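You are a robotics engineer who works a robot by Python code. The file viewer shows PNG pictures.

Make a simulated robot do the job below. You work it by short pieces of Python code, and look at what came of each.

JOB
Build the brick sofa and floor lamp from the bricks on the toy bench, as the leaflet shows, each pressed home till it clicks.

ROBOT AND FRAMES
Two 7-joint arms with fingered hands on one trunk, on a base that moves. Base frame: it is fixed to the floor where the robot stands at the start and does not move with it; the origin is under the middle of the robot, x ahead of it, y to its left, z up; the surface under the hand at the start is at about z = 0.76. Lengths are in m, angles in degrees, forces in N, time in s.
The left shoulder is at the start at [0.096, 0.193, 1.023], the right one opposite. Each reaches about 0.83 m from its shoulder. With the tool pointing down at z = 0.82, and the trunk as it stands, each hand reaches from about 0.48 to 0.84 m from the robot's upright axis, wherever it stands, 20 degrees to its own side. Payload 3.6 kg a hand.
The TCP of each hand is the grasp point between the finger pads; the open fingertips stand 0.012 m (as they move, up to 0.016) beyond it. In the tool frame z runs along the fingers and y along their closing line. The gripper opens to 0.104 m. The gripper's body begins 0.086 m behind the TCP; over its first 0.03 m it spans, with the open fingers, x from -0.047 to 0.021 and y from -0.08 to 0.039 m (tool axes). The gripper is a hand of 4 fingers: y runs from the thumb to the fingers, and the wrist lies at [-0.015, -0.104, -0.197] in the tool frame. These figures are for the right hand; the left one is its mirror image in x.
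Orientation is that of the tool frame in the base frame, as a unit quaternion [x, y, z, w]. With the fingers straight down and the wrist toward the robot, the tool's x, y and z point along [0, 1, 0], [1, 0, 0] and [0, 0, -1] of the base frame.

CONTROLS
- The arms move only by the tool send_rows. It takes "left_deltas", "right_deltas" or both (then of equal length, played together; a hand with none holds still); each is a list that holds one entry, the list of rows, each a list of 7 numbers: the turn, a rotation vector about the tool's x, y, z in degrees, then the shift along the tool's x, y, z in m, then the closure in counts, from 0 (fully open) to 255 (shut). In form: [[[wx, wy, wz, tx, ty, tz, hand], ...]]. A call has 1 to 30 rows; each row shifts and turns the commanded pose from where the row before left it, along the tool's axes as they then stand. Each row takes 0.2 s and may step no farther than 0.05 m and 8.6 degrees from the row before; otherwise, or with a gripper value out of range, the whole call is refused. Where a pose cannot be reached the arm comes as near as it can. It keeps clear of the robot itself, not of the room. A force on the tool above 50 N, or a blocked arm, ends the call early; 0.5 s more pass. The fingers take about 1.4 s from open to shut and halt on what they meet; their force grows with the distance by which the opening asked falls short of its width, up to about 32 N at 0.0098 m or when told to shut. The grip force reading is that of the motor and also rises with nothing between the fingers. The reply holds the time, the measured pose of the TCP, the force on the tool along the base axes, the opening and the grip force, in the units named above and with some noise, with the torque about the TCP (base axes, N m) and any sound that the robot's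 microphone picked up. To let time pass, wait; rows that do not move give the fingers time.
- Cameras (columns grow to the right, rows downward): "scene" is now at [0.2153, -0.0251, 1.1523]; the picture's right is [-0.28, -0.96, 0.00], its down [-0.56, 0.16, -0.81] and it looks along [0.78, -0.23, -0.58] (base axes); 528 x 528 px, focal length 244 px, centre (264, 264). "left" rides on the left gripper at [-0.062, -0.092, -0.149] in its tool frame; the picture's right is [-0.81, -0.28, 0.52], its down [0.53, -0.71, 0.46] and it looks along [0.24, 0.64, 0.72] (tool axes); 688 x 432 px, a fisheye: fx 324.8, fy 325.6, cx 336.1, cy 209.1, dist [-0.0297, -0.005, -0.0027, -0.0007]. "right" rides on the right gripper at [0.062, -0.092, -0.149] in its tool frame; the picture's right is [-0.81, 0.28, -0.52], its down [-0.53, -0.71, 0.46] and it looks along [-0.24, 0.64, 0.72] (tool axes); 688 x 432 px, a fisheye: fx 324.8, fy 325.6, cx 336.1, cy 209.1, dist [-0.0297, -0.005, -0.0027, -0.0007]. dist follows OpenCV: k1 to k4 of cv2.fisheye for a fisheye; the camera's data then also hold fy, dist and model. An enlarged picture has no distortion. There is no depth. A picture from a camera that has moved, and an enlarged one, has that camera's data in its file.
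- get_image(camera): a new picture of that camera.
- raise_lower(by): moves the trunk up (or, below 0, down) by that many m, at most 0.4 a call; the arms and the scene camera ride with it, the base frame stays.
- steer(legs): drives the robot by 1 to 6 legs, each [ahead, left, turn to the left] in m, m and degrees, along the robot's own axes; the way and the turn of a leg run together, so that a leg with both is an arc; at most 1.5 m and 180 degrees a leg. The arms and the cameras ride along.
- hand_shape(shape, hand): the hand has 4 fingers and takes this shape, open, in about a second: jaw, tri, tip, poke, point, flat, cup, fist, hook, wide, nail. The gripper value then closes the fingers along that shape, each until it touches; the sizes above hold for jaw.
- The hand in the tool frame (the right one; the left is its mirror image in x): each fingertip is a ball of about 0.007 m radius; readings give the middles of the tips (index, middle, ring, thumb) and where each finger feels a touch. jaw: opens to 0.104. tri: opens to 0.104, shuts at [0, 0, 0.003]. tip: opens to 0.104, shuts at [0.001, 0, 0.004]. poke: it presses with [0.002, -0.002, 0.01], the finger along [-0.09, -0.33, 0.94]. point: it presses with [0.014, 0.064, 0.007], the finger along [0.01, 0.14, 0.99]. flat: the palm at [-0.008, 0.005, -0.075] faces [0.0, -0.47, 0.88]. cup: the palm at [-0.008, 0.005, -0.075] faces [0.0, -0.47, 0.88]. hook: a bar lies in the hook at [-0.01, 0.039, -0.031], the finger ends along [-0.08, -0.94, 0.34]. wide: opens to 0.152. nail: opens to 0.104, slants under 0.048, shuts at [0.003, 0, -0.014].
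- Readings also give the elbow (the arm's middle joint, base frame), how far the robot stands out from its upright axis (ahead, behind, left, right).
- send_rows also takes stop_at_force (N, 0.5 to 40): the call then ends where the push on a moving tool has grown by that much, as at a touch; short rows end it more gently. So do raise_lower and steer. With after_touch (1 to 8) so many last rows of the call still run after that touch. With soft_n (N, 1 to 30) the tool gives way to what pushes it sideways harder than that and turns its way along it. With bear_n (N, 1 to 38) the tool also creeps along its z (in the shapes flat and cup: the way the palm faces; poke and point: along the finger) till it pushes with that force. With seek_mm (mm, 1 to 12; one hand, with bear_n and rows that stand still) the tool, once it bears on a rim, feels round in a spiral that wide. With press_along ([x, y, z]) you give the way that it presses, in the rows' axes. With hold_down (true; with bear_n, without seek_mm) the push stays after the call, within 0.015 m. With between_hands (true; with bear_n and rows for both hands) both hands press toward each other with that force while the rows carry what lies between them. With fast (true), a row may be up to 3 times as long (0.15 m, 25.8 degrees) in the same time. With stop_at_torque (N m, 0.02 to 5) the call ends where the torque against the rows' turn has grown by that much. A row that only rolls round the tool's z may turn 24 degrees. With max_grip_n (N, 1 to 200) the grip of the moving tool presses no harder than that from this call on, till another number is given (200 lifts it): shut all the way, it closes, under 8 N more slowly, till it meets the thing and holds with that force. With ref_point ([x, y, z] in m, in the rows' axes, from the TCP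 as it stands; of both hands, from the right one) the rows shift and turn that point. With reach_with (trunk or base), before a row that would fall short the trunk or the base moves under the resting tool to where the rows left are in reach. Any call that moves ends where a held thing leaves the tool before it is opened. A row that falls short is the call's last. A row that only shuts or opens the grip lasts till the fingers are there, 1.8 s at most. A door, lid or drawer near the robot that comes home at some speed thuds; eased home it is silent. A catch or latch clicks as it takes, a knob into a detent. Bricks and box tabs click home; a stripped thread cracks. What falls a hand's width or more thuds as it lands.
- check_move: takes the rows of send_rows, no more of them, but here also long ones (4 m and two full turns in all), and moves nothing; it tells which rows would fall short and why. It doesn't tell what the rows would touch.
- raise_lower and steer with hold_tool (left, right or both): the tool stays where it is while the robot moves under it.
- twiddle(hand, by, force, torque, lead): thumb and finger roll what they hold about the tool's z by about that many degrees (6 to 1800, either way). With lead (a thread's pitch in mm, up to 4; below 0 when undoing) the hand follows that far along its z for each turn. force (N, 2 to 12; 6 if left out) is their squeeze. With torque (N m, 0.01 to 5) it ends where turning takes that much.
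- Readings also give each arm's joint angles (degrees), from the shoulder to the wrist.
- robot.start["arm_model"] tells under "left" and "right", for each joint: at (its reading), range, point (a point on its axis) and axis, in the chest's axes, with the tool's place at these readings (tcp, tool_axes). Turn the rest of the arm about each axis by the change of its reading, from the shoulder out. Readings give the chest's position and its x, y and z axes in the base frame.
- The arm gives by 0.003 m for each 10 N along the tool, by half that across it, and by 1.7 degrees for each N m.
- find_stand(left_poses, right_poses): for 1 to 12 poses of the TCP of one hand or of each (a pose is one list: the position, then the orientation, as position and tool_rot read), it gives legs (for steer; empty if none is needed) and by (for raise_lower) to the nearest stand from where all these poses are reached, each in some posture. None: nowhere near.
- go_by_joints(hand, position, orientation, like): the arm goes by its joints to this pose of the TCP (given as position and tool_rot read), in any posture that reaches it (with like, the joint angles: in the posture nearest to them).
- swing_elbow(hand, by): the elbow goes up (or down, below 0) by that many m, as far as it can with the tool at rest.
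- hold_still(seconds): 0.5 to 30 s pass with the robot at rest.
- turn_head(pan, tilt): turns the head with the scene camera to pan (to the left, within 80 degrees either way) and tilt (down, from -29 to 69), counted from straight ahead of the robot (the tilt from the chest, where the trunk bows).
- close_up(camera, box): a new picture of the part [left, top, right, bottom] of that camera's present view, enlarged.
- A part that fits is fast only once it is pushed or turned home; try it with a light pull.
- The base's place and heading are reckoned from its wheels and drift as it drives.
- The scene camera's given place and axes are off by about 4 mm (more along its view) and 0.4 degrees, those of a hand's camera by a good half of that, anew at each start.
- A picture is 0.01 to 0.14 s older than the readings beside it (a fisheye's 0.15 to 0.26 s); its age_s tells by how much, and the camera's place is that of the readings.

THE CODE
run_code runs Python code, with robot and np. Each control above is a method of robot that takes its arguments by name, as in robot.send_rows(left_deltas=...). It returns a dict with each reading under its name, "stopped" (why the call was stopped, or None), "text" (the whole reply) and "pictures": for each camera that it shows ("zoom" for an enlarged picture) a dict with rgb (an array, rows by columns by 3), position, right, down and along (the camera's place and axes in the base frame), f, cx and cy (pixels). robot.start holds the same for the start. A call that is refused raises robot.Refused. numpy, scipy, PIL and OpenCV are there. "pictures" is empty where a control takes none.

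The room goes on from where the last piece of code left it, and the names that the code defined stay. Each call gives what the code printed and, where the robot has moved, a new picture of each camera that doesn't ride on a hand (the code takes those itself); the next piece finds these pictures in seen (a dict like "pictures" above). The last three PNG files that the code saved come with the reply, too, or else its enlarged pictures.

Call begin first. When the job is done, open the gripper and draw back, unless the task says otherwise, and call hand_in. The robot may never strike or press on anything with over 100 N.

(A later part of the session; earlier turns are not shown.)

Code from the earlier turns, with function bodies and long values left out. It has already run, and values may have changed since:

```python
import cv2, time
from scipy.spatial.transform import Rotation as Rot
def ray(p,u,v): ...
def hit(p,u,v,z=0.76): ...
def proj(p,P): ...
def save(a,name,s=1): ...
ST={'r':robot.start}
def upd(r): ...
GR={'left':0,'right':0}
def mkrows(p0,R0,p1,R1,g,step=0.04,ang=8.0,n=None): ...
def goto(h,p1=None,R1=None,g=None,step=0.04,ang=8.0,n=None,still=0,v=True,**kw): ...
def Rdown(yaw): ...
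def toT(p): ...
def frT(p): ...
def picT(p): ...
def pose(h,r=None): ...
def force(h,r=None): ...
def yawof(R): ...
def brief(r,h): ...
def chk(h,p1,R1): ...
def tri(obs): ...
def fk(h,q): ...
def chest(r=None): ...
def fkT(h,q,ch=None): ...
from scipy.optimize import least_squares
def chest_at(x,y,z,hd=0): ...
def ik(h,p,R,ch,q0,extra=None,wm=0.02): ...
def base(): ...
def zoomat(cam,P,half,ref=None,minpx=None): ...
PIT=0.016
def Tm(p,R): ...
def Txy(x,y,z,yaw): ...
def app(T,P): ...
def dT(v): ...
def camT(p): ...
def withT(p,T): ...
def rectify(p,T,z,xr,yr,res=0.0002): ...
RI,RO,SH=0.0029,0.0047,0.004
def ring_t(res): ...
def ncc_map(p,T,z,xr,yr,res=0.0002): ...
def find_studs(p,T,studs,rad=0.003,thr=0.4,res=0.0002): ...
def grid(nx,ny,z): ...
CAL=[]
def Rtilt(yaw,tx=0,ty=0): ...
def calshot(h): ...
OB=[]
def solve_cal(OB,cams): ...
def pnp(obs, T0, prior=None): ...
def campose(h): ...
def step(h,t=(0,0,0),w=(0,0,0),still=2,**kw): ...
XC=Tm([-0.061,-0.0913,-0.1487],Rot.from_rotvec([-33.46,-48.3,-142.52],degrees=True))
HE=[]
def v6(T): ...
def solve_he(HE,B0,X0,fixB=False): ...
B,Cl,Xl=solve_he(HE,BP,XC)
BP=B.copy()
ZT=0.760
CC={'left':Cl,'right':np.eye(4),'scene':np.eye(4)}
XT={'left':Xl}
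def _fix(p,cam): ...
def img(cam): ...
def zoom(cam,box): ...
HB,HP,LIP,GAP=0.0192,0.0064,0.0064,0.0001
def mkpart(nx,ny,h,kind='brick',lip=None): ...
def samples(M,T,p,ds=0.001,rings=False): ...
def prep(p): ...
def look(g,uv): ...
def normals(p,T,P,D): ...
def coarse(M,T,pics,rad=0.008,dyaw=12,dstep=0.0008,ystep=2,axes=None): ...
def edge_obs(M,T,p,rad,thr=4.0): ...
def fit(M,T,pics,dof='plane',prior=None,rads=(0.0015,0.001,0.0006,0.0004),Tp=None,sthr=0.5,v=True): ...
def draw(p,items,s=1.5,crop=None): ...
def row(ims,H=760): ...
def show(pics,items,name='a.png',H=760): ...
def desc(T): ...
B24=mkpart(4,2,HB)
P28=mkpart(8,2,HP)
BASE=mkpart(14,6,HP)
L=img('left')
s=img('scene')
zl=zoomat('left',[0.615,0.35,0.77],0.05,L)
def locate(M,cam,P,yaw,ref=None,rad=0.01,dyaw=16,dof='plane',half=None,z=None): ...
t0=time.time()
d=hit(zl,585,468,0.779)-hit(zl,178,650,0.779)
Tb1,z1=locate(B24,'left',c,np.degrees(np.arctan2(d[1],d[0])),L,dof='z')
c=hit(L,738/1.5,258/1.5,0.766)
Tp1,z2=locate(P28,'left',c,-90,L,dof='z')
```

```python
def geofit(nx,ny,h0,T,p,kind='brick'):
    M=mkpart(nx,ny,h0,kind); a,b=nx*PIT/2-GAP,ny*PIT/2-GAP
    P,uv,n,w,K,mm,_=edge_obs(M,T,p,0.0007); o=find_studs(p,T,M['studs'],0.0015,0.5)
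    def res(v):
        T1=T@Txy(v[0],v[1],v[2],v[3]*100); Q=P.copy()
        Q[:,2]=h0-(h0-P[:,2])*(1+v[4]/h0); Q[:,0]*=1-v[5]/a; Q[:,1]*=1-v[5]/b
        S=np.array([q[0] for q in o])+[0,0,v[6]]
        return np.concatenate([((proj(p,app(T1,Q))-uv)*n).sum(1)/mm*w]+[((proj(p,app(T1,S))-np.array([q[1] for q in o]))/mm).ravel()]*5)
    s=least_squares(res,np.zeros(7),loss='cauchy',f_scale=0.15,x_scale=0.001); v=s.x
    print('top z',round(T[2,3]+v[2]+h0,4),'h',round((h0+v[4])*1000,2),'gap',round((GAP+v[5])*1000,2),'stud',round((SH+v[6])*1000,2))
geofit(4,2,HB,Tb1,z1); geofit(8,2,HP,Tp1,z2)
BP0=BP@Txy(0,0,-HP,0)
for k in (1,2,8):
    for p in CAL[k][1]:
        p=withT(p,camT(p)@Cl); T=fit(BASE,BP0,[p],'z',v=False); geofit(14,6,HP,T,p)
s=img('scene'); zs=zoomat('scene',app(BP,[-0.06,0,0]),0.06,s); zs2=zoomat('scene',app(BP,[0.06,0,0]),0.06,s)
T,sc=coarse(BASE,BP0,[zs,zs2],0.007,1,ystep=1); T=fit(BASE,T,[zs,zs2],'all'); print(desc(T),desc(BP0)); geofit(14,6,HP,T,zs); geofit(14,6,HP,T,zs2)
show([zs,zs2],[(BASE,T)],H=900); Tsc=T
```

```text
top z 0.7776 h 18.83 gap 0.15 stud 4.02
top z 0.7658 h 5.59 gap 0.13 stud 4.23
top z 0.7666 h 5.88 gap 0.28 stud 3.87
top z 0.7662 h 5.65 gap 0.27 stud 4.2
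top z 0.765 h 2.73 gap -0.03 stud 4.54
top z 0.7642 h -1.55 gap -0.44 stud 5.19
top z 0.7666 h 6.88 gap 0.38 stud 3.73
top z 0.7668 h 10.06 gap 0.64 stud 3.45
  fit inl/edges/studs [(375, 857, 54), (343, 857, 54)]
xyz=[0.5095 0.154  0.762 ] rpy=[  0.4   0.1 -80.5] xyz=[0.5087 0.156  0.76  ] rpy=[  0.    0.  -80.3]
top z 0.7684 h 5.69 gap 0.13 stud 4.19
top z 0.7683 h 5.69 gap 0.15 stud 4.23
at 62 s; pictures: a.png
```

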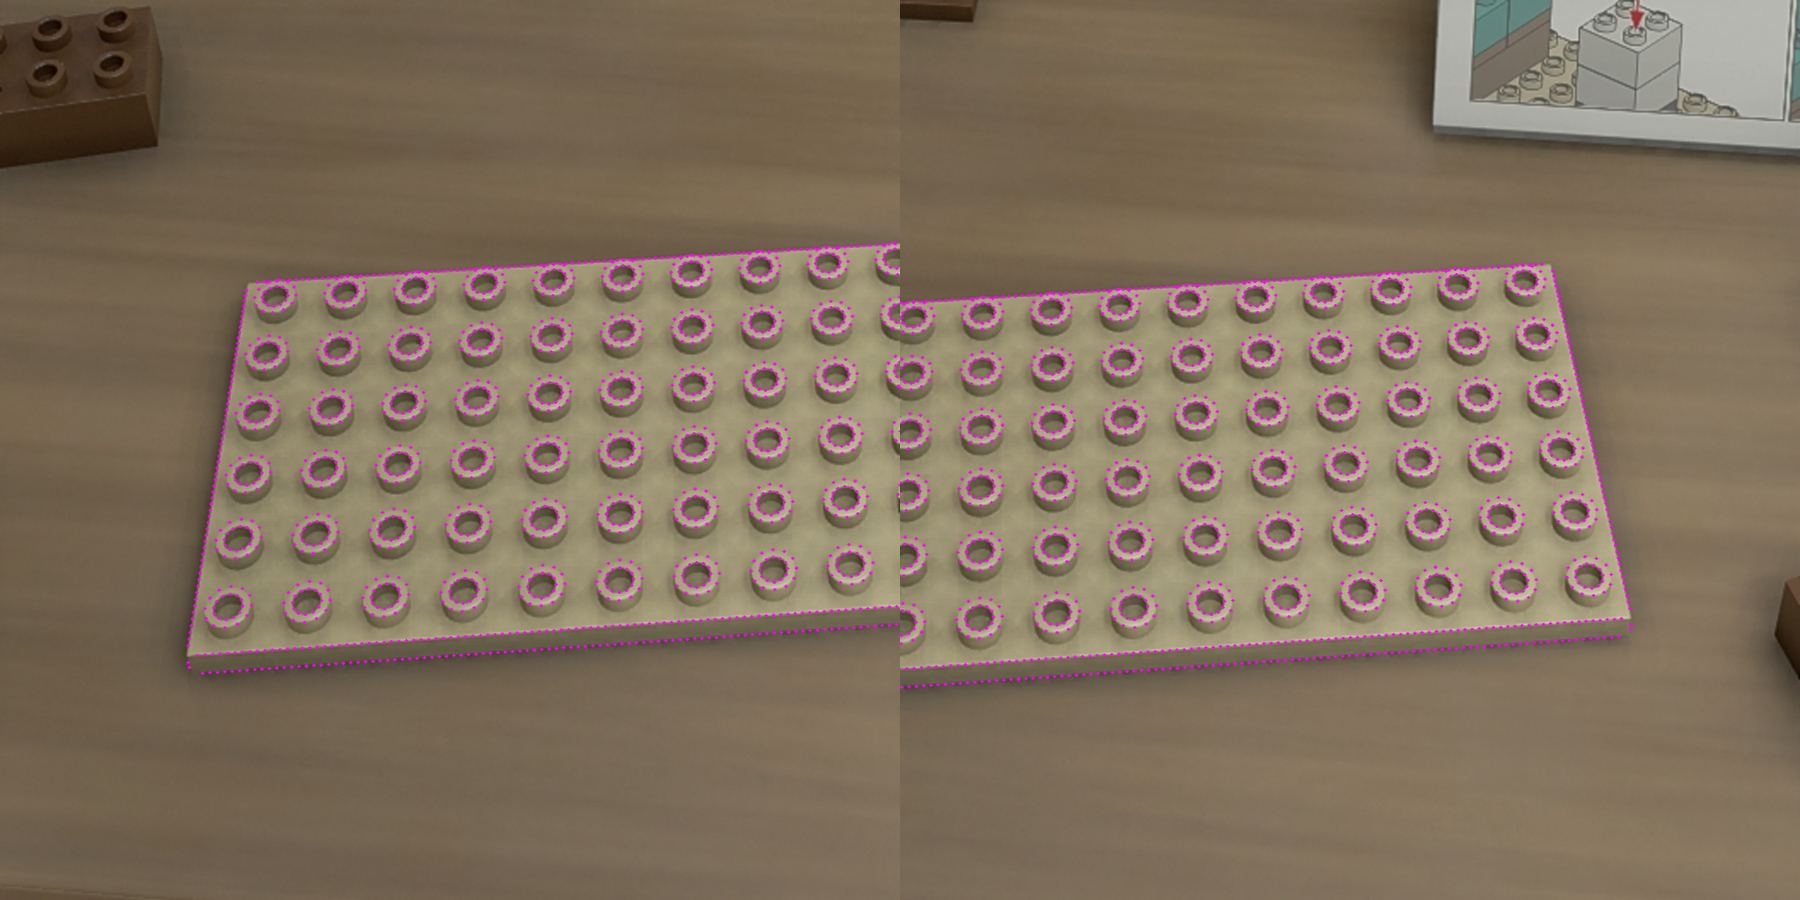

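```python
SH=0.00415; GAP=0.00017; BOT=0.0005
_mk=mkpart
def mkpart2(*a,**k):
    M=_mk(*a,**k)
    for e in M['E']:
        for p in e[:2]:
            if p[2]==0: p[2]=BOT
    return M
B24=mkpart2(4,2,HB); B22=mkpart2(2,2,HB); P28=mkpart2(8,2,HP); P24=mkpart2(4,2,HP); T22=mkpart2(2,2,HP,'tile'); SL=mkpart2(2,2,HB,'slope'); BASE=mkpart2(14,6,HP)
BP0=Txy(0.5087,0.156,0.7597,-80.27); ZT=0.7597
CC['scene']=np.linalg.inv(zs['raw'])@BP0@np.linalg.inv(Tsc)@zs['raw']; print(v6(CC['scene']))
def grip(h,g,n=1,**kw):
    GR[h]=int(g); return upd(robot.send_rows(**{h+'_deltas':[[[0,0,0,0,0,0,int(g)]]*n]},**kw))
def shape(h,s):
    r=upd(robot.hand_shape(shape=s,hand=h)); GR[h]=0; return r
FT={}
for sname in ('jaw','tri','tip','nail','wide'):
    r=shape('left',sname); FT[sname]=[]
    for g in (0,60,110,140,160,180,210):
        r=grip('left',g,2); FT[sname].append((g,r['left_grip_width'],np.array(r['left_fingertips'])))
        print(sname,g,r['left_grip_width'],(np.array(r['left_fingertips'])*1000).round(1).tolist())
```

```text
[-0.0019 -0.0017  0.0021 -0.0068 -0.0019 -0.005 ]
jaw 0 0.1038 [[-5.6, 58.3, 3.5], [11.4, 57.2, 4.0], [28.2, 60.2, -0.1], [0.5, -59.4, 2.6]]
jaw 60 0.0806 [[-5.7, 46.0, 5.5], [11.1, 47.3, 3.4], [26.6, 46.8, -0.7], [0.6, -47.4, 3.2]]
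jaw 110 0.0599 [[-6.4, 37.2, 3.9], [11.1, 37.1, 3.6], [27.5, 37.3, -0.3], [-0.2, -37.1, 2.8]]
jaw 140 0.0466 [[-6.2, 30.1, 3.8], [11.1, 31.2, 3.8], [27.0, 31.4, 0.4], [0.0, -30.4, 2.1]]
jaw 160 0.0375 [[-5.9, 25.9, 4.2], [11.7, 27.5, 4.0], [27.4, 27.5, 0.1], [-0.1, -26.0, 3.0]]
jaw 180 0.0316 [[-5.9, 21.7, 3.8], [11.2, 22.1, 3.7], [27.0, 22.7, 0.5], [-0.6, -23.6, 3.3]]
jaw 210 0.017 [[-5.9, 14.8, 3.2], [10.7, 15.9, 4.2], [27.0, 16.3, 0.5], [-1.2, -15.5, 2.9]]
tri 0 0.0967 [[-8.9, 57.9, 2.7], [8.7, 58.1, 4.2], [24.6, -7.7, -55.8], [0.4, -60.9, 1.1]]
tri 60 0.0764 [[-8.4, 45.3, 4.0], [9.0, 44.0, 3.5], [25.1, -6.4, -56.0], [-0.4, -43.2, 2.4]]
tri 110 0.06 [[-8.3, 37.0, 3.6], [8.4, 36.5, 3.7], [24.4, -7.7, -55.0], [0.1, -38.0, 2.6]]
tri 140 0.0461 [[-8.8, 29.3, 4.4], [8.6, 29.9, 3.2], [24.4, -7.7, -55.0], [-0.5, -31.2, 2.8]]
tri 160 0.0396 [[-9.0, 26.7, 4.5], [9.4, 26.2, 3.5], [24.9, -7.1, -56.3], [0.4, -26.0, 2.8]]
tri 180 0.0299 [[-9.3, 21.9, 4.5], [9.3, 21.6, 3.6], [24.8, -7.0, -54.7], [0.0, -23.6, 2.7]]
tri 210 0.0179 [[-7.9, 16.1, 3.1], [8.4, 17.0, 4.1], [24.8, -7.0, -54.7], [0.1, -18.0, 3.4]]
tip 0 0.094 [[-0.6, 54.1, 4.0], [9.5, -3.5, -46.7], [24.8, -7.0, -54.7], [-0.8, -58.8, 1.4]]
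tip 60 0.0723 [[0.1, 42.8, 3.6], [9.5, -3.5, -46.7], [24.8, -7.0, -54.7], [0.4, -42.8, 2.8]]
tip 110 0.0604 [[-0.4, 37.4, 3.7], [9.5, -3.5, -46.7], [24.8, -7.0, -54.7], [0.3, -37.6, 2.5]]
tip 140 0.0451 [[0.1, 30.3, 4.6], [9.5, -3.5, -46.7], [24.8, -7.0, -54.7], [-0.6, -31.3, 3.6]]
tip 160 0.0384 [[-0.9, 26.1, 3.7], [9.5, -3.5, -46.7], [25.4, -6.1, -55.4], [0.5, -28.0, 2.2]]
tip 180 0.0282 [[0.2, 22.4, 3.9], [9.5, -3.5, -46.7], [24.9, -7.7, -54.9], [0.5, -22.6, 2.3]]
tip 210 0.0175 [[-0.2, 15.5, 3.7], [9.5, -3.5, -46.7], [24.9, -7.7, -54.9], [0.4, -17.1, 3.3]]
nail 0 0.1037 [[0.1, 57.5, 1.3], [9.5, -3.5, -46.7], [24.9, -7.7, -54.9], [-0.3, -58.7, 2.2]]
nail 60 0.0771 [[0.3, 46.9, 4.6], [9.5, -3.5, -46.7], [24.9, -7.7, -54.9], [0.0, -47.7, 3.0]]
nail 110 0.0593 [[-0.3, 36.5, -5.9], [9.5, -3.5, -46.7], [24.9, -7.7, -54.9], [1.2, -36.9, -6.2]]
nail 140 0.0471 [[-1.1, 30.7, -14.4], [9.5, -3.5, -46.7], [24.9, -7.7, -54.9], [-0.9, -31.1, -15.8]]
nail 160 0.0378 [[-2.2, 25.8, -14.3], [9.5, -3.5, -46.7], [24.9, -7.7, -54.9], [-2.1, -26.1, -15.7]]
nail 180 0.0301 [[-2.4, 22.7, -14.3], [9.5, -3.5, -46.7], [24.9, -7.7, -54.9], [-1.6, -22.6, -15.5]]
nail 210 0.0171 [[-3.4, 14.3, -13.9], [8.9, -3.9, -48.5], [24.8, -7.8, -56.2], [-2.3, -16.0, -15.7]]
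wide 0 0.1519 [[-6.3, 82.3, -15.1], [11.0, 82.9, -14.0], [28.8, 83.7, -17.5], [-0.6, -82.4, -14.9]]
wide 60 0.1187 [[-6.6, 64.9, -0.9], [11.6, 65.0, 0.1], [28.0, 65.8, -3.4], [0.4, -66.1, -2.0]]
wide 110 0.0866 [[-6.0, 49.5, 3.9], [10.5, 50.4, 4.3], [28.3, 50.1, -0.1], [-0.6, -50.0, 3.1]]
wide 140 0.0655 [[-5.4, 41.0, 4.7], [10.1, 40.2, 3.1], [27.2, 42.0, -1.1], [0.0, -41.7, 3.2]]
wide 160 0.0581 [[-5.9, 36.6, 4.2], [11.4, 35.6, 4.4], [27.0, 35.2, 0.8], [0.5, -36.6, 2.8]]
wide 180 0.044 [[-6.6, 28.9, 3.5], [10.4, 30.1, 4.5], [27.0, 30.9, 0.5], [0.5, -30.1, 3.1]]
wide 210 0.0277 [[-6.4, 19.7, 4.0], [10.4, 19.4, 4.1], [27.2, 20.8, 0.1], [0.2, -21.2, 2.9]]
at 108 s; pictures: scene
```

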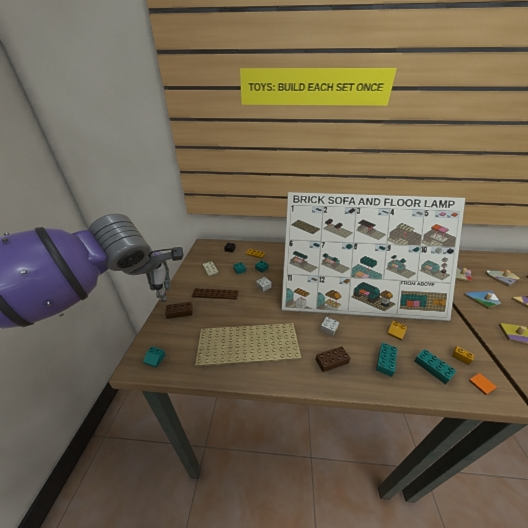

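```python
def tool(h,p=None):
    # tool pose from the TCP reading, averaged with the hand camera's
    T=Tm(*pose(h))
    if p is not None and h in XT:
        T2=camT(p)@np.linalg.inv(XT[h]); T=T@dT(v6(np.linalg.inv(T)@T2)*0.5)
    return T
def yawT(T): return np.degrees(np.arctan2(T[1,0],T[0,0]))
def wrap(a): return (a+180)%360-180
r=shape('left','tri'); r=grip('left',125)
Tb1=fit(B24,Txy(0.589,0.3473,ZT,-73.7),[z1],'plane'); print(desc(Tb1))
r=goto('left',[*Tb1[:2,3],0.805],Rdown(yawT(Tb1)+90),still=3)
L=img('left'); Tb1,z1=locate(B24,'left',Tb1[:3,3],yawT(Tb1),L,rad=0.004,dyaw=4)
zs=zoomat('scene',Tb1[:3,3]+[0,0,0.02],0.05)
show([z1,zs],[(B24,Tb1)],H=800)
```

```text
fit inl/edges/studs [(260, 273, 8)]
xyz=[0.5884 0.3465 0.7597] rpy=[  0.    0.  -73.7]
t=111.5 left p=[0.588  0.3458 0.8053] yaw=16.6 z=[ 0.  0. -1.] F=[-0.   0.5 -0.5] T=[-0.01 -0.    0.02] w=0.0514 gf=0.1 stop=None
  fit inl/edges/studs [(230, 318, 6)]
   xyz=[0.5888 0.347  0.7597] rpy=[  0.    0.  -73.7] 16.9
at 112 s; pictures: scene, a.png
```

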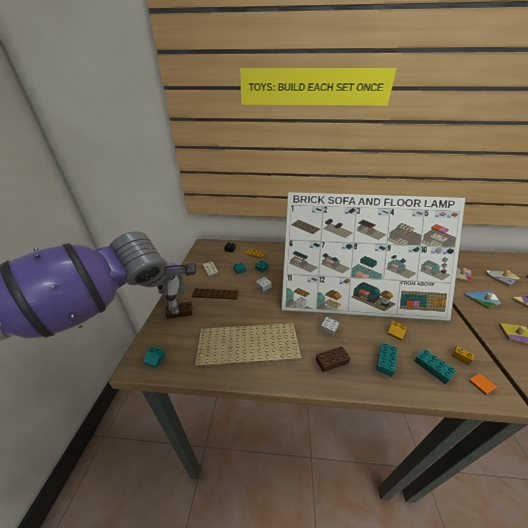

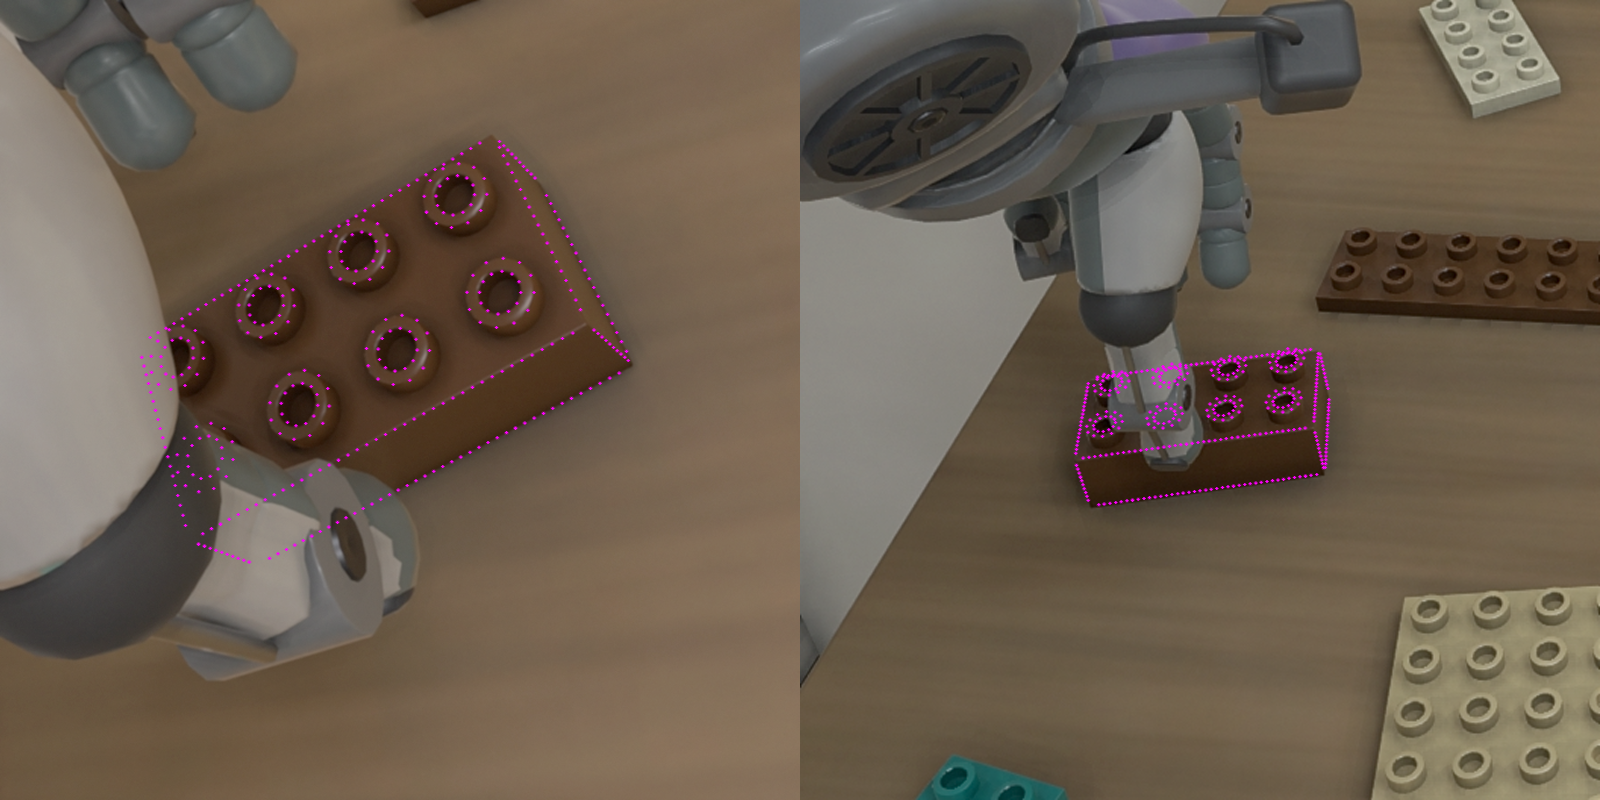

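```python
r=goto('left',[*Tb1[:2,3],0.778],Rdown(yawT(Tb1)+90),step=0.01,stop_at_force=3)
r=goto('left',pose('left')[0]-[0,0,0.012],step=0.001,stop_at_force=2)
print(r['text'])
```

```text
t=113.0 left p=[0.5881 0.3477 0.7783] yaw=16.0 z=[-0.001 -0.002 -1.   ] F=[0.4 0.4 0.4] T=[-0.   -0.01  0.02] w=0.0514 gf=0.0 stop=None
t=115.8 left p=[0.5893 0.3483 0.7716] yaw=16.1 z=[ 0.001 -0.003 -1.   ] F=[-0.3  0.4  2.7] T=[ 0.09 -0.02  0.02] w=0.0526 gf=0.0 stop=stopped in row 11 (left hand): the force on the tool changed by as much as was asked; the commanded pose now lies on the row's line, as far along as the tool got
   > stopped in row 11 (left hand): the force on the tool changed by as much as was asked; the commanded pose now lies on the row's line, as far along as the tool got
clock: 115.8
left_position: [0.8535, 0.1337, 0.7716]
left_tool_rot: [0.762, 0.647, -0.001, 0.001]
left_contact_force: [-0.1, 0.5, 2.7]
left_wrist_torque: [0.07, -0.06, 0.02]
left_grip_width: 0.0526
left_grasp_force: 0.0
left_shape: tri
left_fingertips: [[-0.0089, 0.0339, 0.0042], [0.0093, 0.0332, 0.0039], [0.0261, -0.0072, -0.0548], [0.0003, -0.0335, 0.003]]
left_touch: [-, [0.0132, 0.0331, 0.0119], -, -]
left_joint angles: [94.8, 49.7, -73.0, 90.8, 39.5, -65.9, 63.7]
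left_elbow: [0.6031, 0.4121, 1.0003]
right_position: [0.3048, -0.3977, 1.1185]
right_tool_rot: [0.925, 0.38, 0.001, -0.001]
right_contact_force: [-0.1, 0.5, -0.1]
right_wrist_torque: [0.0, -0.02, -0.02]
right_grip_width: 0.1035
right_grasp_force: 0.1
right_shape: jaw
right_fingertips: [[0.0064, 0.0581, 0.0034], [-0.0112, 0.0591, 0.0045], [-0.0281, 0.0592, 0.0009], [-0.0012, -0.0591, 0.0023]]
right_joint angles: [84.0, 117.5, -21.2, 116.7, -78.9, 79.0, -146.4]
right_elbow: [-0.0375, -0.2665, 1.2046]
left joints allow a turn about the tool's z of: [100.0, -100.0]
trunk travel left (down, up): [-0.33, 0.207]
robot x, y, heading: [0.1716, 0.1652, -25.5]
stands out: [0.691, 0.278, 0.485, 0.545]
chest position: [0.231, 0.1346, 1.1095]
chest axes: [[0.76, -0.3605, -0.5408], [0.4286, 0.9035, 0.0], [0.4886, -0.2318, 0.8412]]
head pan, tilt: [4.9, 35.0]
stopped in row 11 (left hand): the force on the tool changed by as much as was asked; the commanded pose now lies on the row's line, as far along as the tool got
at 116 s; pictures: scene
```

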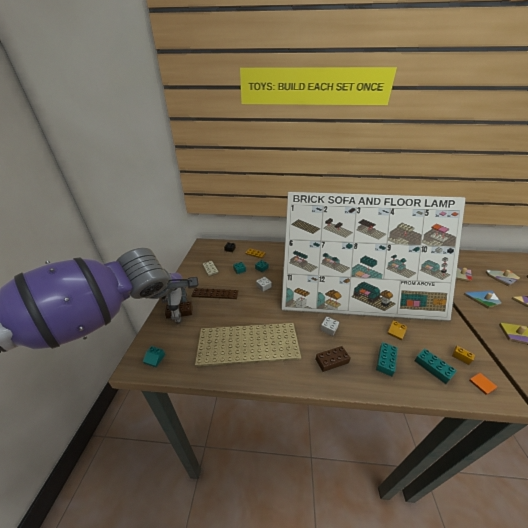

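```python
def tips(h):
    r=ST['r']; print('   tips',(np.array(r[h+'_fingertips'])*1000).round(1).tolist(),'touch',r.get(h+'_touch'))
r=step('left',(0,0,-0.0052)); brief(r,'left')
r=grip('left',255,2,max_grip_n=20); brief(r,'left'); tips('left')
def inhand(h,M,G0,dof='all',prior=(0.002,0.002,0.002,0.05,0.05,0.05),rad=0.002,scene=True,name='a.png'):
    p=img(h); Tt=camT(p)@np.linalg.inv(XT[h]); T=Tt@G0
    z_=zoomat(h,app(T,M['c']),M['nx']*PIT/2+0.012,p)
    if rad: T,_=coarse(M,T,[z_],rad,4,0.0005,1)
    T=fit(M,T,[z_],dof,prior); G=np.linalg.inv(Tt)@T; print('   world',desc(T),'in hand',desc(G))
    if name:
        pics=[z_]+([zoomat('scene',app(T,M['c']),0.05)] if scene else []); show(pics,[(M,T)],name)
    return G,T
G=np.linalg.inv(tool('left'))@Tb1
G,T=inhand('left',B24,G,name='a.png')
r=goto('left',pose('left')[0]+[0,0,0.04],step=0.01,still=2); tips('left')
G,T=inhand('left',B24,G,name='b.png')
```

```text
t=116.4 left p=[0.5881 0.3487 0.7779] yaw=16.0 z=[ 0.    -0.004 -1.   ] F=[ 0.2 -0.2 -0.6] T=[-0.    0.01 -0.01] w=0.0528 gf=0.0 stop=None
t=118.7 left p=[0.5881 0.3489 0.7781] yaw=16.0 z=[ 0.    -0.004 -1.   ] F=[0.4 0.4 0.8] T=[-0.   -0.04  0.02] w=0.0231 gf=19.9 stop=None
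   tips [[-8.5, 18.5, 3.7], [9.1, 17.9, 3.9], [25.3, -7.4, -63.1], [0.1, -23.4, 2.2]] touch [[-0.0088, 0.0129, 0.0043], [0.0091, 0.0144, 0.0041], None, [0.0003, -0.0175, 0.0032]]
  fit inl/edges/studs [(190, 318, 4)]
   world xyz=[0.5874 0.3477 0.7598] rpy=[ -0.4   0.3 -75.5] in hand xyz=[ 0.0002 -0.001   0.0182] rpy=[ 179.7   -0.5 -178.4]
t=120.2 left p=[0.589  0.349  0.8161] yaw=16.0 z=[ 0.    -0.004 -1.   ] F=[-0.6  0.3 -0.2] T=[0.01 0.   0.  ] w=0.022 gf=20.4 stop=None
   tips [[-8.5, 18.5, 3.7], [7.6, 19.0, 4.2], [25.1, -4.4, -64.7], [0.1, -23.4, 2.2]] touch [[-0.0091, 0.0138, 0.004], [0.0075, 0.0137, 0.0038], None, [0.0001, -0.0181, 0.0029]]
  fit inl/edges/studs [(193, 318, 4)]
   world xyz=[0.5886 0.3469 0.7987] rpy=[ -0.2   0.3 -76. ] in hand xyz=[-0.0001 -0.0006  0.0186] rpy=[ 179.7   -0.5 -178. ]
at 120 s; pictures: scene, a.png, b.png
```

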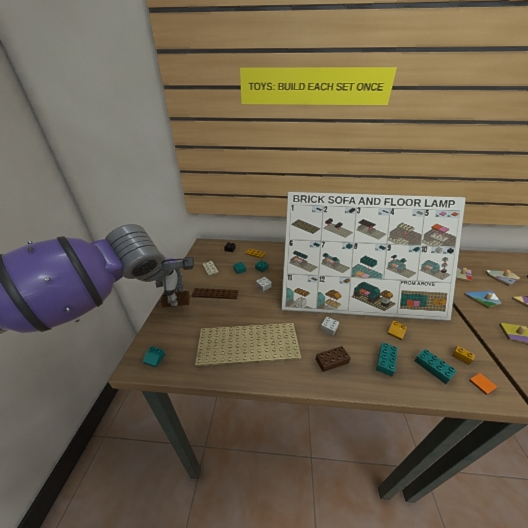

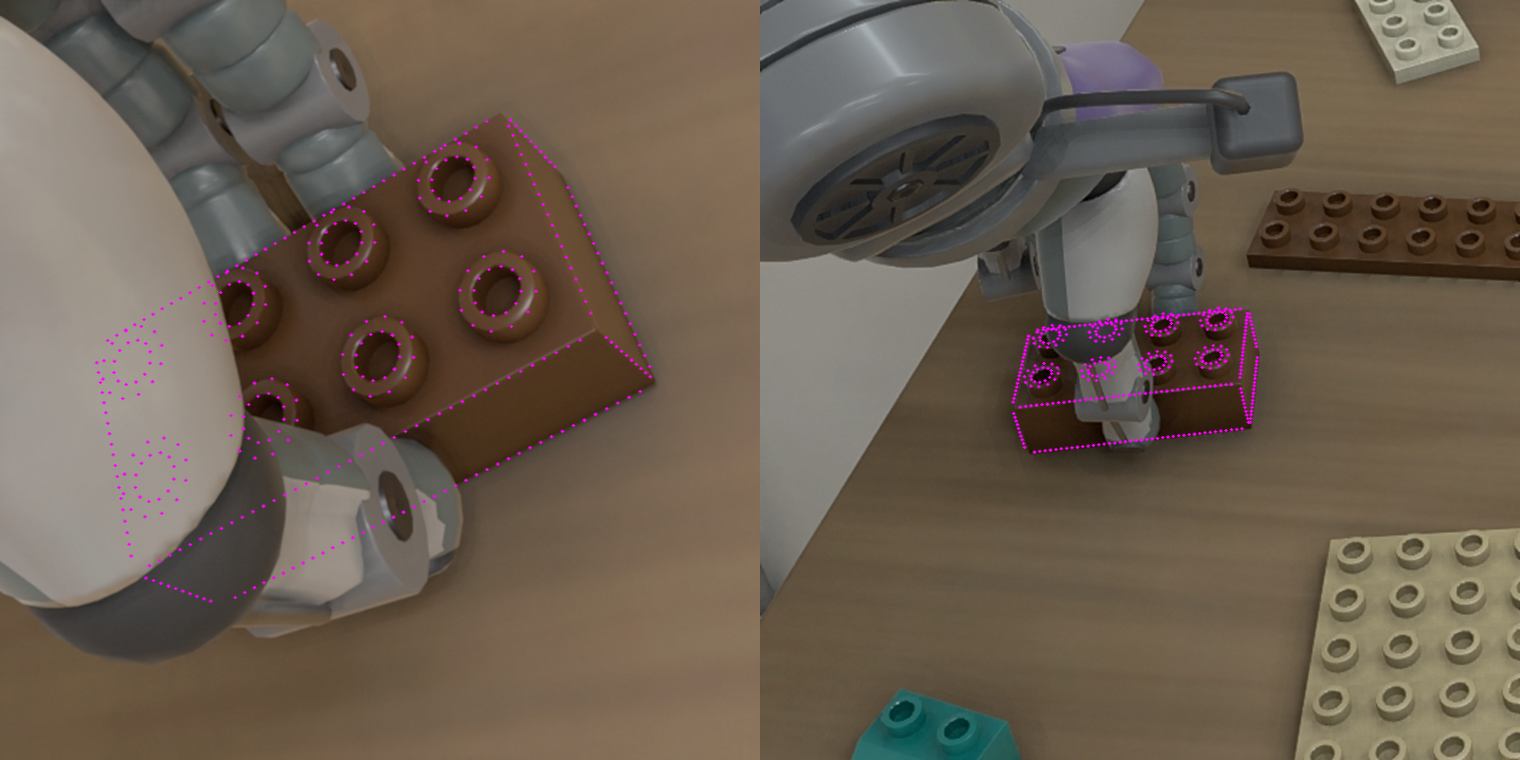

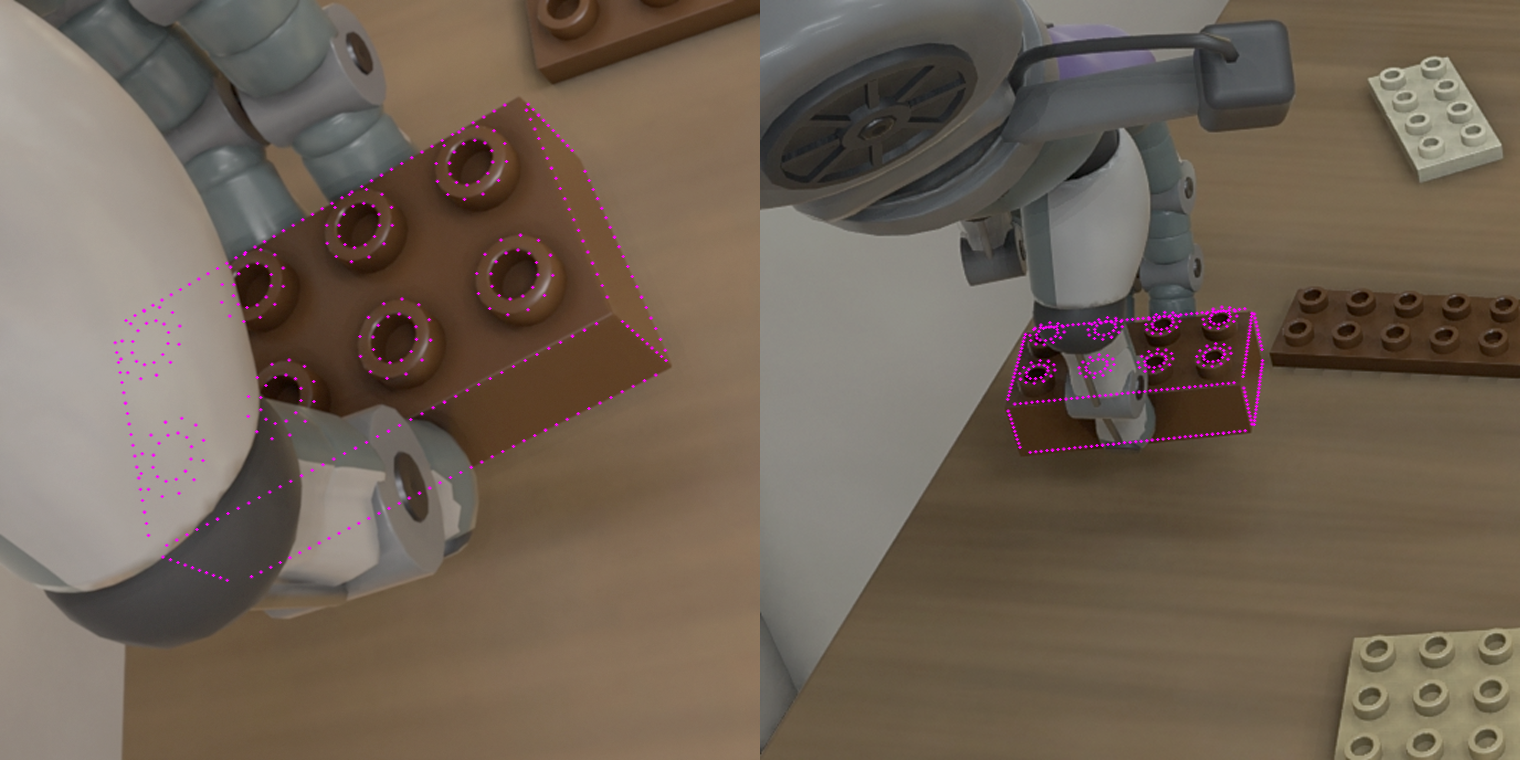

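```python
inv=np.linalg.inv
PLACED=[(BASE,np.eye(4),'base')]
def slot(c,r_,z,yaw=0): return Txy((c-6.5)*PIT,(r_-2.5)*PIT,z,yaw)
def blocked(P,cam,parts):
    out=np.zeros(len(P),bool)
    for M,T,*_ in parts:
        Ti=inv(T); o=app(Ti,P); d=app(Ti,cam)-o; d[np.abs(d)<1e-9]=1e-9
        lo=np.array([-M['nx']*PIT/2,-M['ny']*PIT/2,0])+0.0003; hi=np.array([M['nx']*PIT/2,M['ny']*PIT/2,M['h']])-0.0003
        t1=(lo-o)/d; t2=(hi-o)/d; tn=np.minimum(t1,t2).max(1); tf=np.maximum(t1,t2).min(1)
        out|=(tf>np.maximum(tn,0))&(tn<1)
    return out
def vis_studs(cam,extra=()):
    S=np.vstack([app(T,M['studs']) for M,T,_ in PLACED if len(M['studs'])]).round(6); bad=np.zeros(len(S),bool)
    for d in [(0,0),(.005,0),(-.005,0),(0,.005),(0,-.005)]: bad|=blocked(S+[d[0],d[1],0],cam,list(PLACED)+list(extra))
    return S[~bad]
def struct_fit(pics,T0,extra=(),rad=0.004,v=True):
    T=T0.copy()
    for it,(rd,thr) in enumerate([(rad,0.55),(0.0012,0.55)]):
        obs=[];ds=[]
        for p in pics:
            S=vis_studs(app(inv(T),p['position']),extra); uv=proj(p,app(T,S)); H,W=p['rgb'].shape[:2]
            S=S[(uv.min(1)>0)&(uv[:,0]<W)&(uv[:,1]<H)]
            o=find_studs(p,T,S,rd,thr) if len(S) else []
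            if o: obs.append((p,np.array([x[0] for x in o]),np.array([x[1] for x in o]))); ds+=[x[3] for x in o]
        if len(ds)<3: print('   !! too few studs',len(ds)); return None
        if it==0: T=T@Txy(*np.median(ds,0),0,0)
        Tp=T0
        def res(x):
            T1=T@dT(x); out=[]
            for p,S,uv in obs:
                P=app(T1,S); d=np.linalg.norm(P-p['position'],axis=1); mm=np.linalg.norm(proj(p,P+0.001*p['down'])-proj(p,P),axis=1)
                out.append(((proj(p,P+0)-uv)/mm[:,None]).ravel())
            out+=[v6(inv(Tp)@T1)/np.array([0.01,0.01,0.001,0.003,0.003,0.05])*0.02]*8
            return np.concatenate(out)
        s=least_squares(res,np.zeros(6),loss='cauchy',f_scale=0.4 if it==0 else 0.12,x_scale=np.array([.001]*3+[.01]*3)); T=T@dT(s.x)
    e=np.linalg.norm(s.fun[:-48].reshape(-1,2),axis=1)
    if v: print(f"   struct[{pics[0]['cam']}] studs {(e<0.25).sum()}/{len(e)} med {np.median(e):.2f}",desc(T))
    return T
def inB(p,T): return withT(p,inv(T)@camT(p))
def flat(T): return Txy(T[0,3],T[1,3],ZT,yawT(T))
def err(Tt,T):
    d=(T[:3,3]-Tt[:3,3])*1000; w=Rot.from_matrix(T[:3,:3]@Tt[:3,:3].T).as_rotvec(degrees=True)
    return np.concatenate([d,w])
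S={}
def measure(h,M,G,Tt,scene=True,name='a.png',rad=0.0015,half=0.06,others=(),prior=(0.002,0.002,0.002,0.04,0.04,0.04)):
    global BP0
    p=img(h); Tool=camT(p)@inv(XT[h]); T=Tool@G; c=app(T,M['c'])
    z1=zoomat(h,c,M['nx']*PIT/2+0.012,p); z2=zoomat(h,app(BP0@Tt,[0,0,0]),half+0.02,p)
    Tb=struct_fit([z1,z2],BP0,[(M,inv(BP0)@T)])
    if Tb is None: Tb=BP0
    pics=[inB(z1,Tb)]; T=inv(Tb)@T; ToolB=inv(Tb)@Tool
    for cam in (['scene'] if scene else [])+list(others):
        q=img(cam); s1=zoomat(cam,c,max(0.04,M['nx']*PIT/2+0.01),q); s2=zoomat(cam,app(BP0,[0,0,0.01]),0.11,q)
        Ts=struct_fit([s1,s2],BP0,[(M,T)])
        if Ts is not None: pics.append(inB(s1,Ts))
    T0=T.copy()
    if rad: T,_=coarse(M,T,pics,rad,3,0.0005,1)
    T=fit(M,T,pics,'all',prior,Tp=T0); G=inv(ToolB)@T
    BP0=flat(Tb); S.update(T=T,G=G,ToolB=ToolB,pics=pics,Tb=Tb)
    print('   ERR mm/deg',err(Tt,T).round(2),' in hand',desc(G))
    if name: show(pics,[(M,T),(M,Tt,(0,255,0))][:1],name,H=760 if len(pics)<3 else 620)
    return G,T
def carry(h,G,Tw,**kw):
    Tg=Tw@inv(G); return goto(h,Tg[:3,3],Rot.from_matrix(Tg[:3,:3]),**kw)
def up(z): return Txy(0,0,z,0)
Tt=slot(0.5,2.5,HP,-90)
r=carry('left',G,BP0@Tt@up(0.035)); r=carry('left',G,BP0@Tt@up(0.009),step=0.01,still=2)
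G,T=measure('left',B24,G,Tt)
```

```text
t=123.1 left p=[0.4929 0.2493 0.8189] yaw=-78.5 z=[-0.004 -0.006 -1.   ] F=[ 0.3 -0.3  0.1] T=[ 0.01 -0.    0.03] w=0.0228 gf=19.8 stop=None
t=124.2 left p=[0.4915 0.2509 0.7955] yaw=-77.9 z=[-0.016  0.003 -1.   ] F=[ 0.6 -0.4  0.2] T=[ 0.04  0.01 -0.01] w=0.0226 gf=19.5 stop=None
   struct[left] studs 15/15 med 0.03 xyz=[0.5081 0.1556 0.7601] rpy=[  0.1  -0.  -80.3]
   struct[scene] studs 95/95 med 0.02 xyz=[0.5086 0.1558 0.7596] rpy=[  0.1  -0.  -80.3]
  fit inl/edges/studs [(183, 318, 3), (161, 257, 6)]
   ERR mm/deg [-1.32 -0.73 11.03 -0.78  1.1   1.94]  in hand xyz=[-0.0004 -0.0007  0.0183] rpy=[ 179.2   -0.2 -179.6]
at 124 s; pictures: scene, a.png
```

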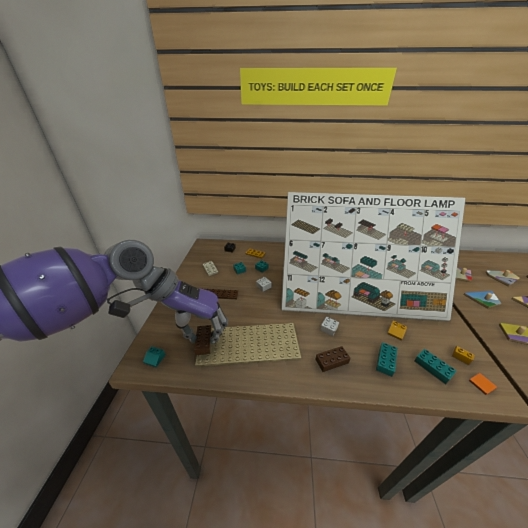

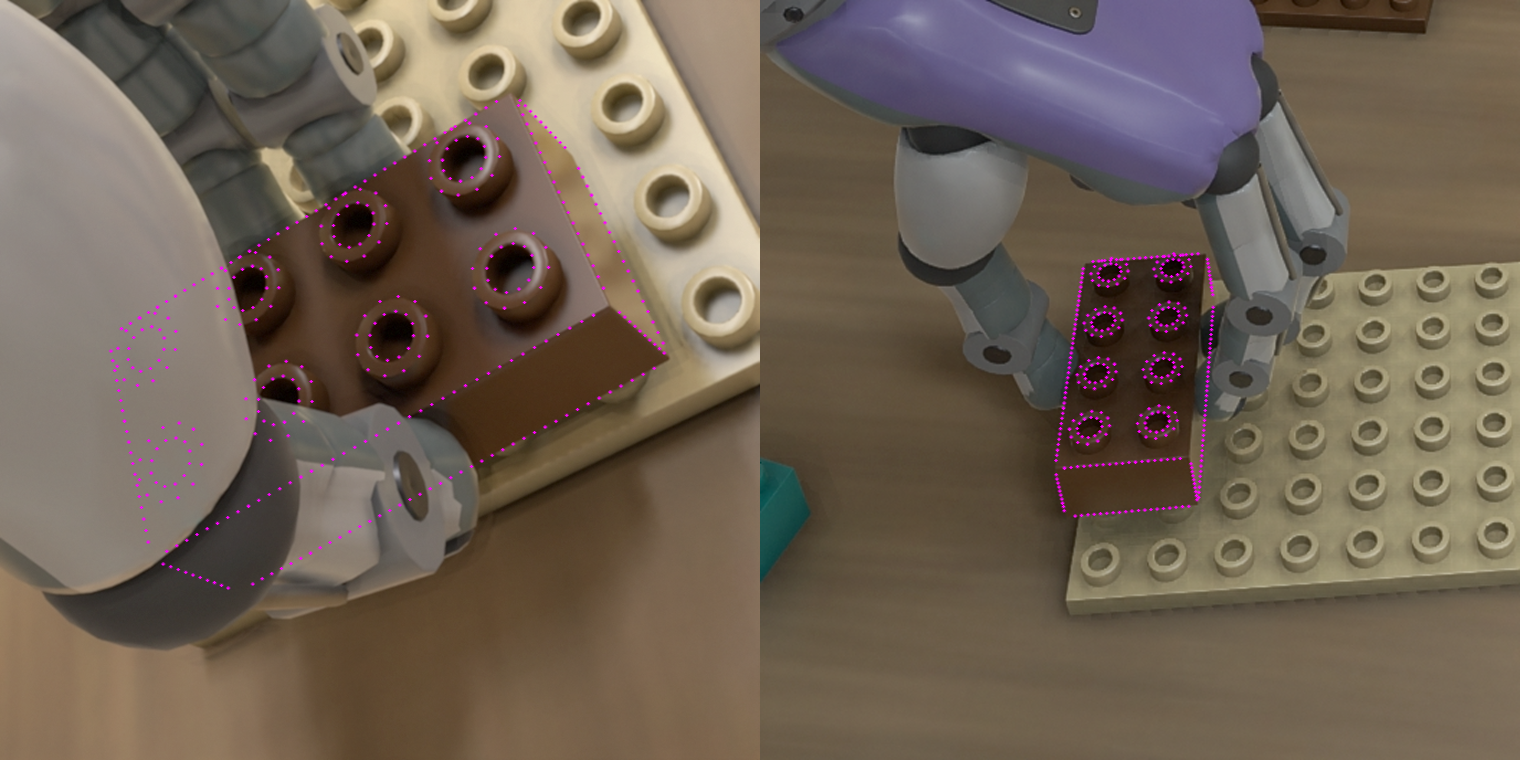

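```python
def correct(h,Tgoal,gain=1.0,**kw):
    D=inv(S['ToolB'])@Tgoal@inv(S['G']); w=Rot.from_matrix(D[:3,:3]).as_rotvec(degrees=True)*gain; t=D[:3,3]*gain
    assert np.linalg.norm(t)<0.03 and np.linalg.norm(w)<16,(t,w)
    n=int(max(1,np.ceil(np.linalg.norm(t)/0.005),np.ceil(np.linalg.norm(w)/3)))
    rows=mkrows(np.zeros(3),Rot.identity(),t,Rot.from_rotvec(w,degrees=True),GR[h],n=n)+[[0,0,0,0,0,0,GR[h]]]*2
    r=upd(robot.send_rows(**{h+'_deltas':[rows]},**kw))
    if r['stopped'] or np.linalg.norm(force(h))>2.5: brief(r,h)
    return r
def servo(h,M,Tt,hover=0.0065,it=4,tol=0.5,**kw):
    for i in range(it):
        correct(h,Tt@up(hover)); measure(h,M,S['G'],Tt,**kw); e=err(Tt@up(hover),S['T'])
        if np.hypot(e[0],e[1])<tol and abs(e[2])<1.2 and abs(e[5])<0.6 and np.hypot(e[3],e[4])<1: break
servo('left',B24,Tt)
```

```text
struct[left] studs 17/18 med 0.02 xyz=[0.5087 0.1558 0.7604] rpy=[ -0.1  -0.  -80.3]
   struct[scene] studs 91/91 med 0.02 xyz=[0.5086 0.1558 0.7595] rpy=[  0.1  -0.  -80.3]
  fit inl/edges/studs [(181, 318, 2), (141, 318, 6)]
   ERR mm/deg [ 0.53 -0.09  7.2  -0.19 -0.12 -0.11]  in hand xyz=[-0.0004 -0.001   0.0178] rpy=[ 179.3    0.2 -179.6]
   struct[left] studs 18/18 med 0.02 xyz=[0.5079 0.1565 0.7602] rpy=[ -0.1   0.  -80.3]
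   struct[scene] studs 92/92 med 0.02 xyz=[0.5087 0.1559 0.7595] rpy=[  0.1  -0.  -80.3]
  fit inl/edges/studs [(189, 318, 2), (150, 318, 6)]
   ERR mm/deg [-1.23 -0.39  5.28 -0.16  0.05 -0.08]  in hand xyz=[-0.0005 -0.0011  0.0177] rpy=[ 179.2    0.1 -179.5]
   struct[left] studs 18/18 med 0.02 xyz=[0.5079 0.1574 0.7605] rpy=[  0.1  -0.  -80.3]
   struct[scene] studs 90/90 med 0.02 xyz=[0.5087 0.1559 0.7595] rpy=[  0.1  -0.  -80.3]
  fit inl/edges/studs [(144, 318, 2), (189, 318, 6)]
   ERR mm/deg [ 0.74  0.63  7.    0.43 -0.71 -0.31]  in hand xyz=[-0.0005 -0.0007  0.0182] rpy=[ 180.    -0.  -179.3]
   struct[left] studs 16/16 med 0.02 xyz=[0.5071 0.1554 0.7595] rpy=[  0.1   0.1 -80.3]
   struct[scene] studs 90/90 med 0.02 xyz=[0.5087 0.1559 0.7596] rpy=[  0.1  -0.  -80.3]
  fit inl/edges/studs [(176, 318, 3), (169, 318, 6)]
   ERR mm/deg [0.31 0.25 6.83 0.15 0.39 0.4 ]  in hand xyz=[-0.0005 -0.001   0.018 ] rpy=[ 179.3   -0.1 -179.5]
at 127 s; pictures: scene, a.png
```

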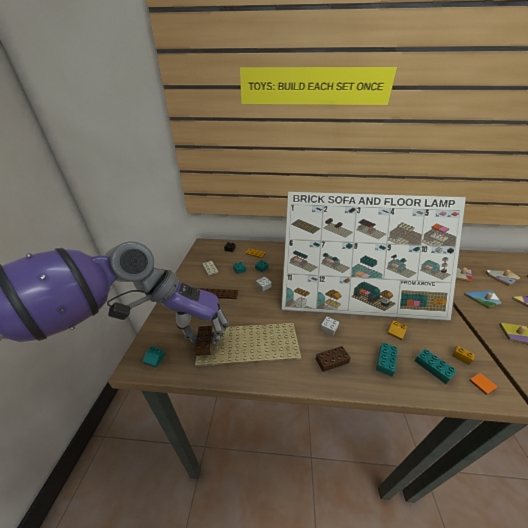

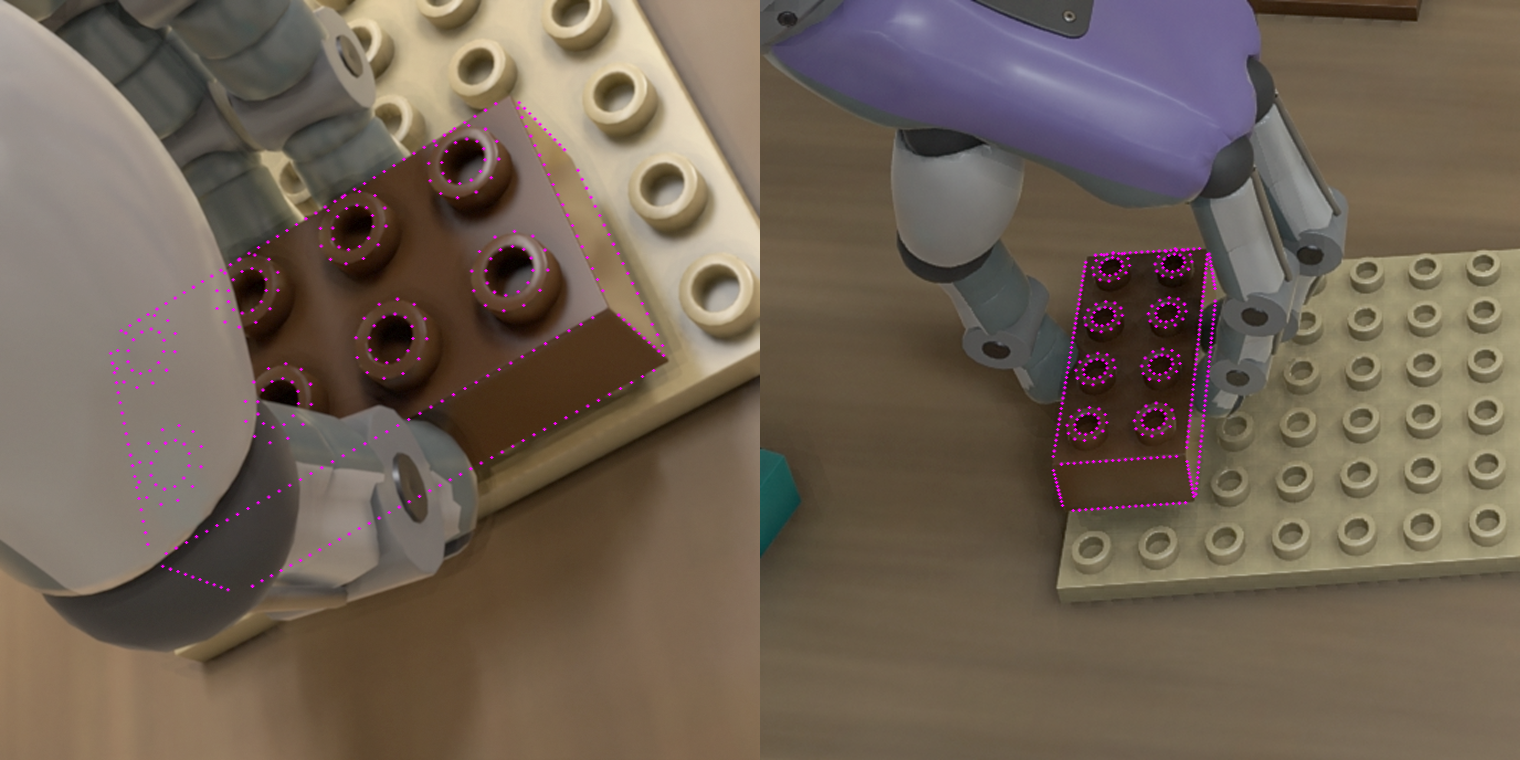

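```python
def down(h,d,F=4,st=0.001,**kw):
    p,R=pose(h); v=R.inv().apply([0,0,-1.0]); n=int(np.ceil(abs(d)/st))
    r=upd(robot.send_rows(**{h+'_deltas':[[[0,0,0,*map(float,v*d/n),GR[h]]]*n]},**({'stop_at_force':F} if F else {}),**kw)); brief(r,h); return r
r=down('left',0.009,4)
G,T=measure('left',B24,S['G'],Tt)
```

```text
t=128.8 left p=[0.4919 0.2485 0.7868] yaw=-79.4 z=[ 0.004 -0.005 -1.   ] F=[-0.1  0.7 -0.2] T=[-0.04  0.03  0.07] w=0.024 gf=19.6 stop=stopped in row 7 (left hand): the force on the tool changed by as much as was asked; the commanded pose now lies on the row's line, as far along as the tool got
   > stopped in row 7 (left hand): the force on the tool changed by as much as was asked; the commanded pose now lies on the row's line, as far along as the tool got
   struct[left] studs 19/19 med 0.02 xyz=[0.5083 0.156  0.7611] rpy=[  0.1  -0.  -80.4]
   struct[scene] studs 91/91 med 0.02 xyz=[0.5089 0.1554 0.7596] rpy=[  0.1  -0.  -80.4]
  fit inl/edges/studs [(179, 318, 3), (176, 318, 6)]
   ERR mm/deg [-0.21  0.12  3.24  0.03  0.43  0.01]  in hand xyz=[-0.     -0.0012  0.0177] rpy=[ 179.4    0.1 -179. ]
at 129 s; pictures: scene, a.png
```

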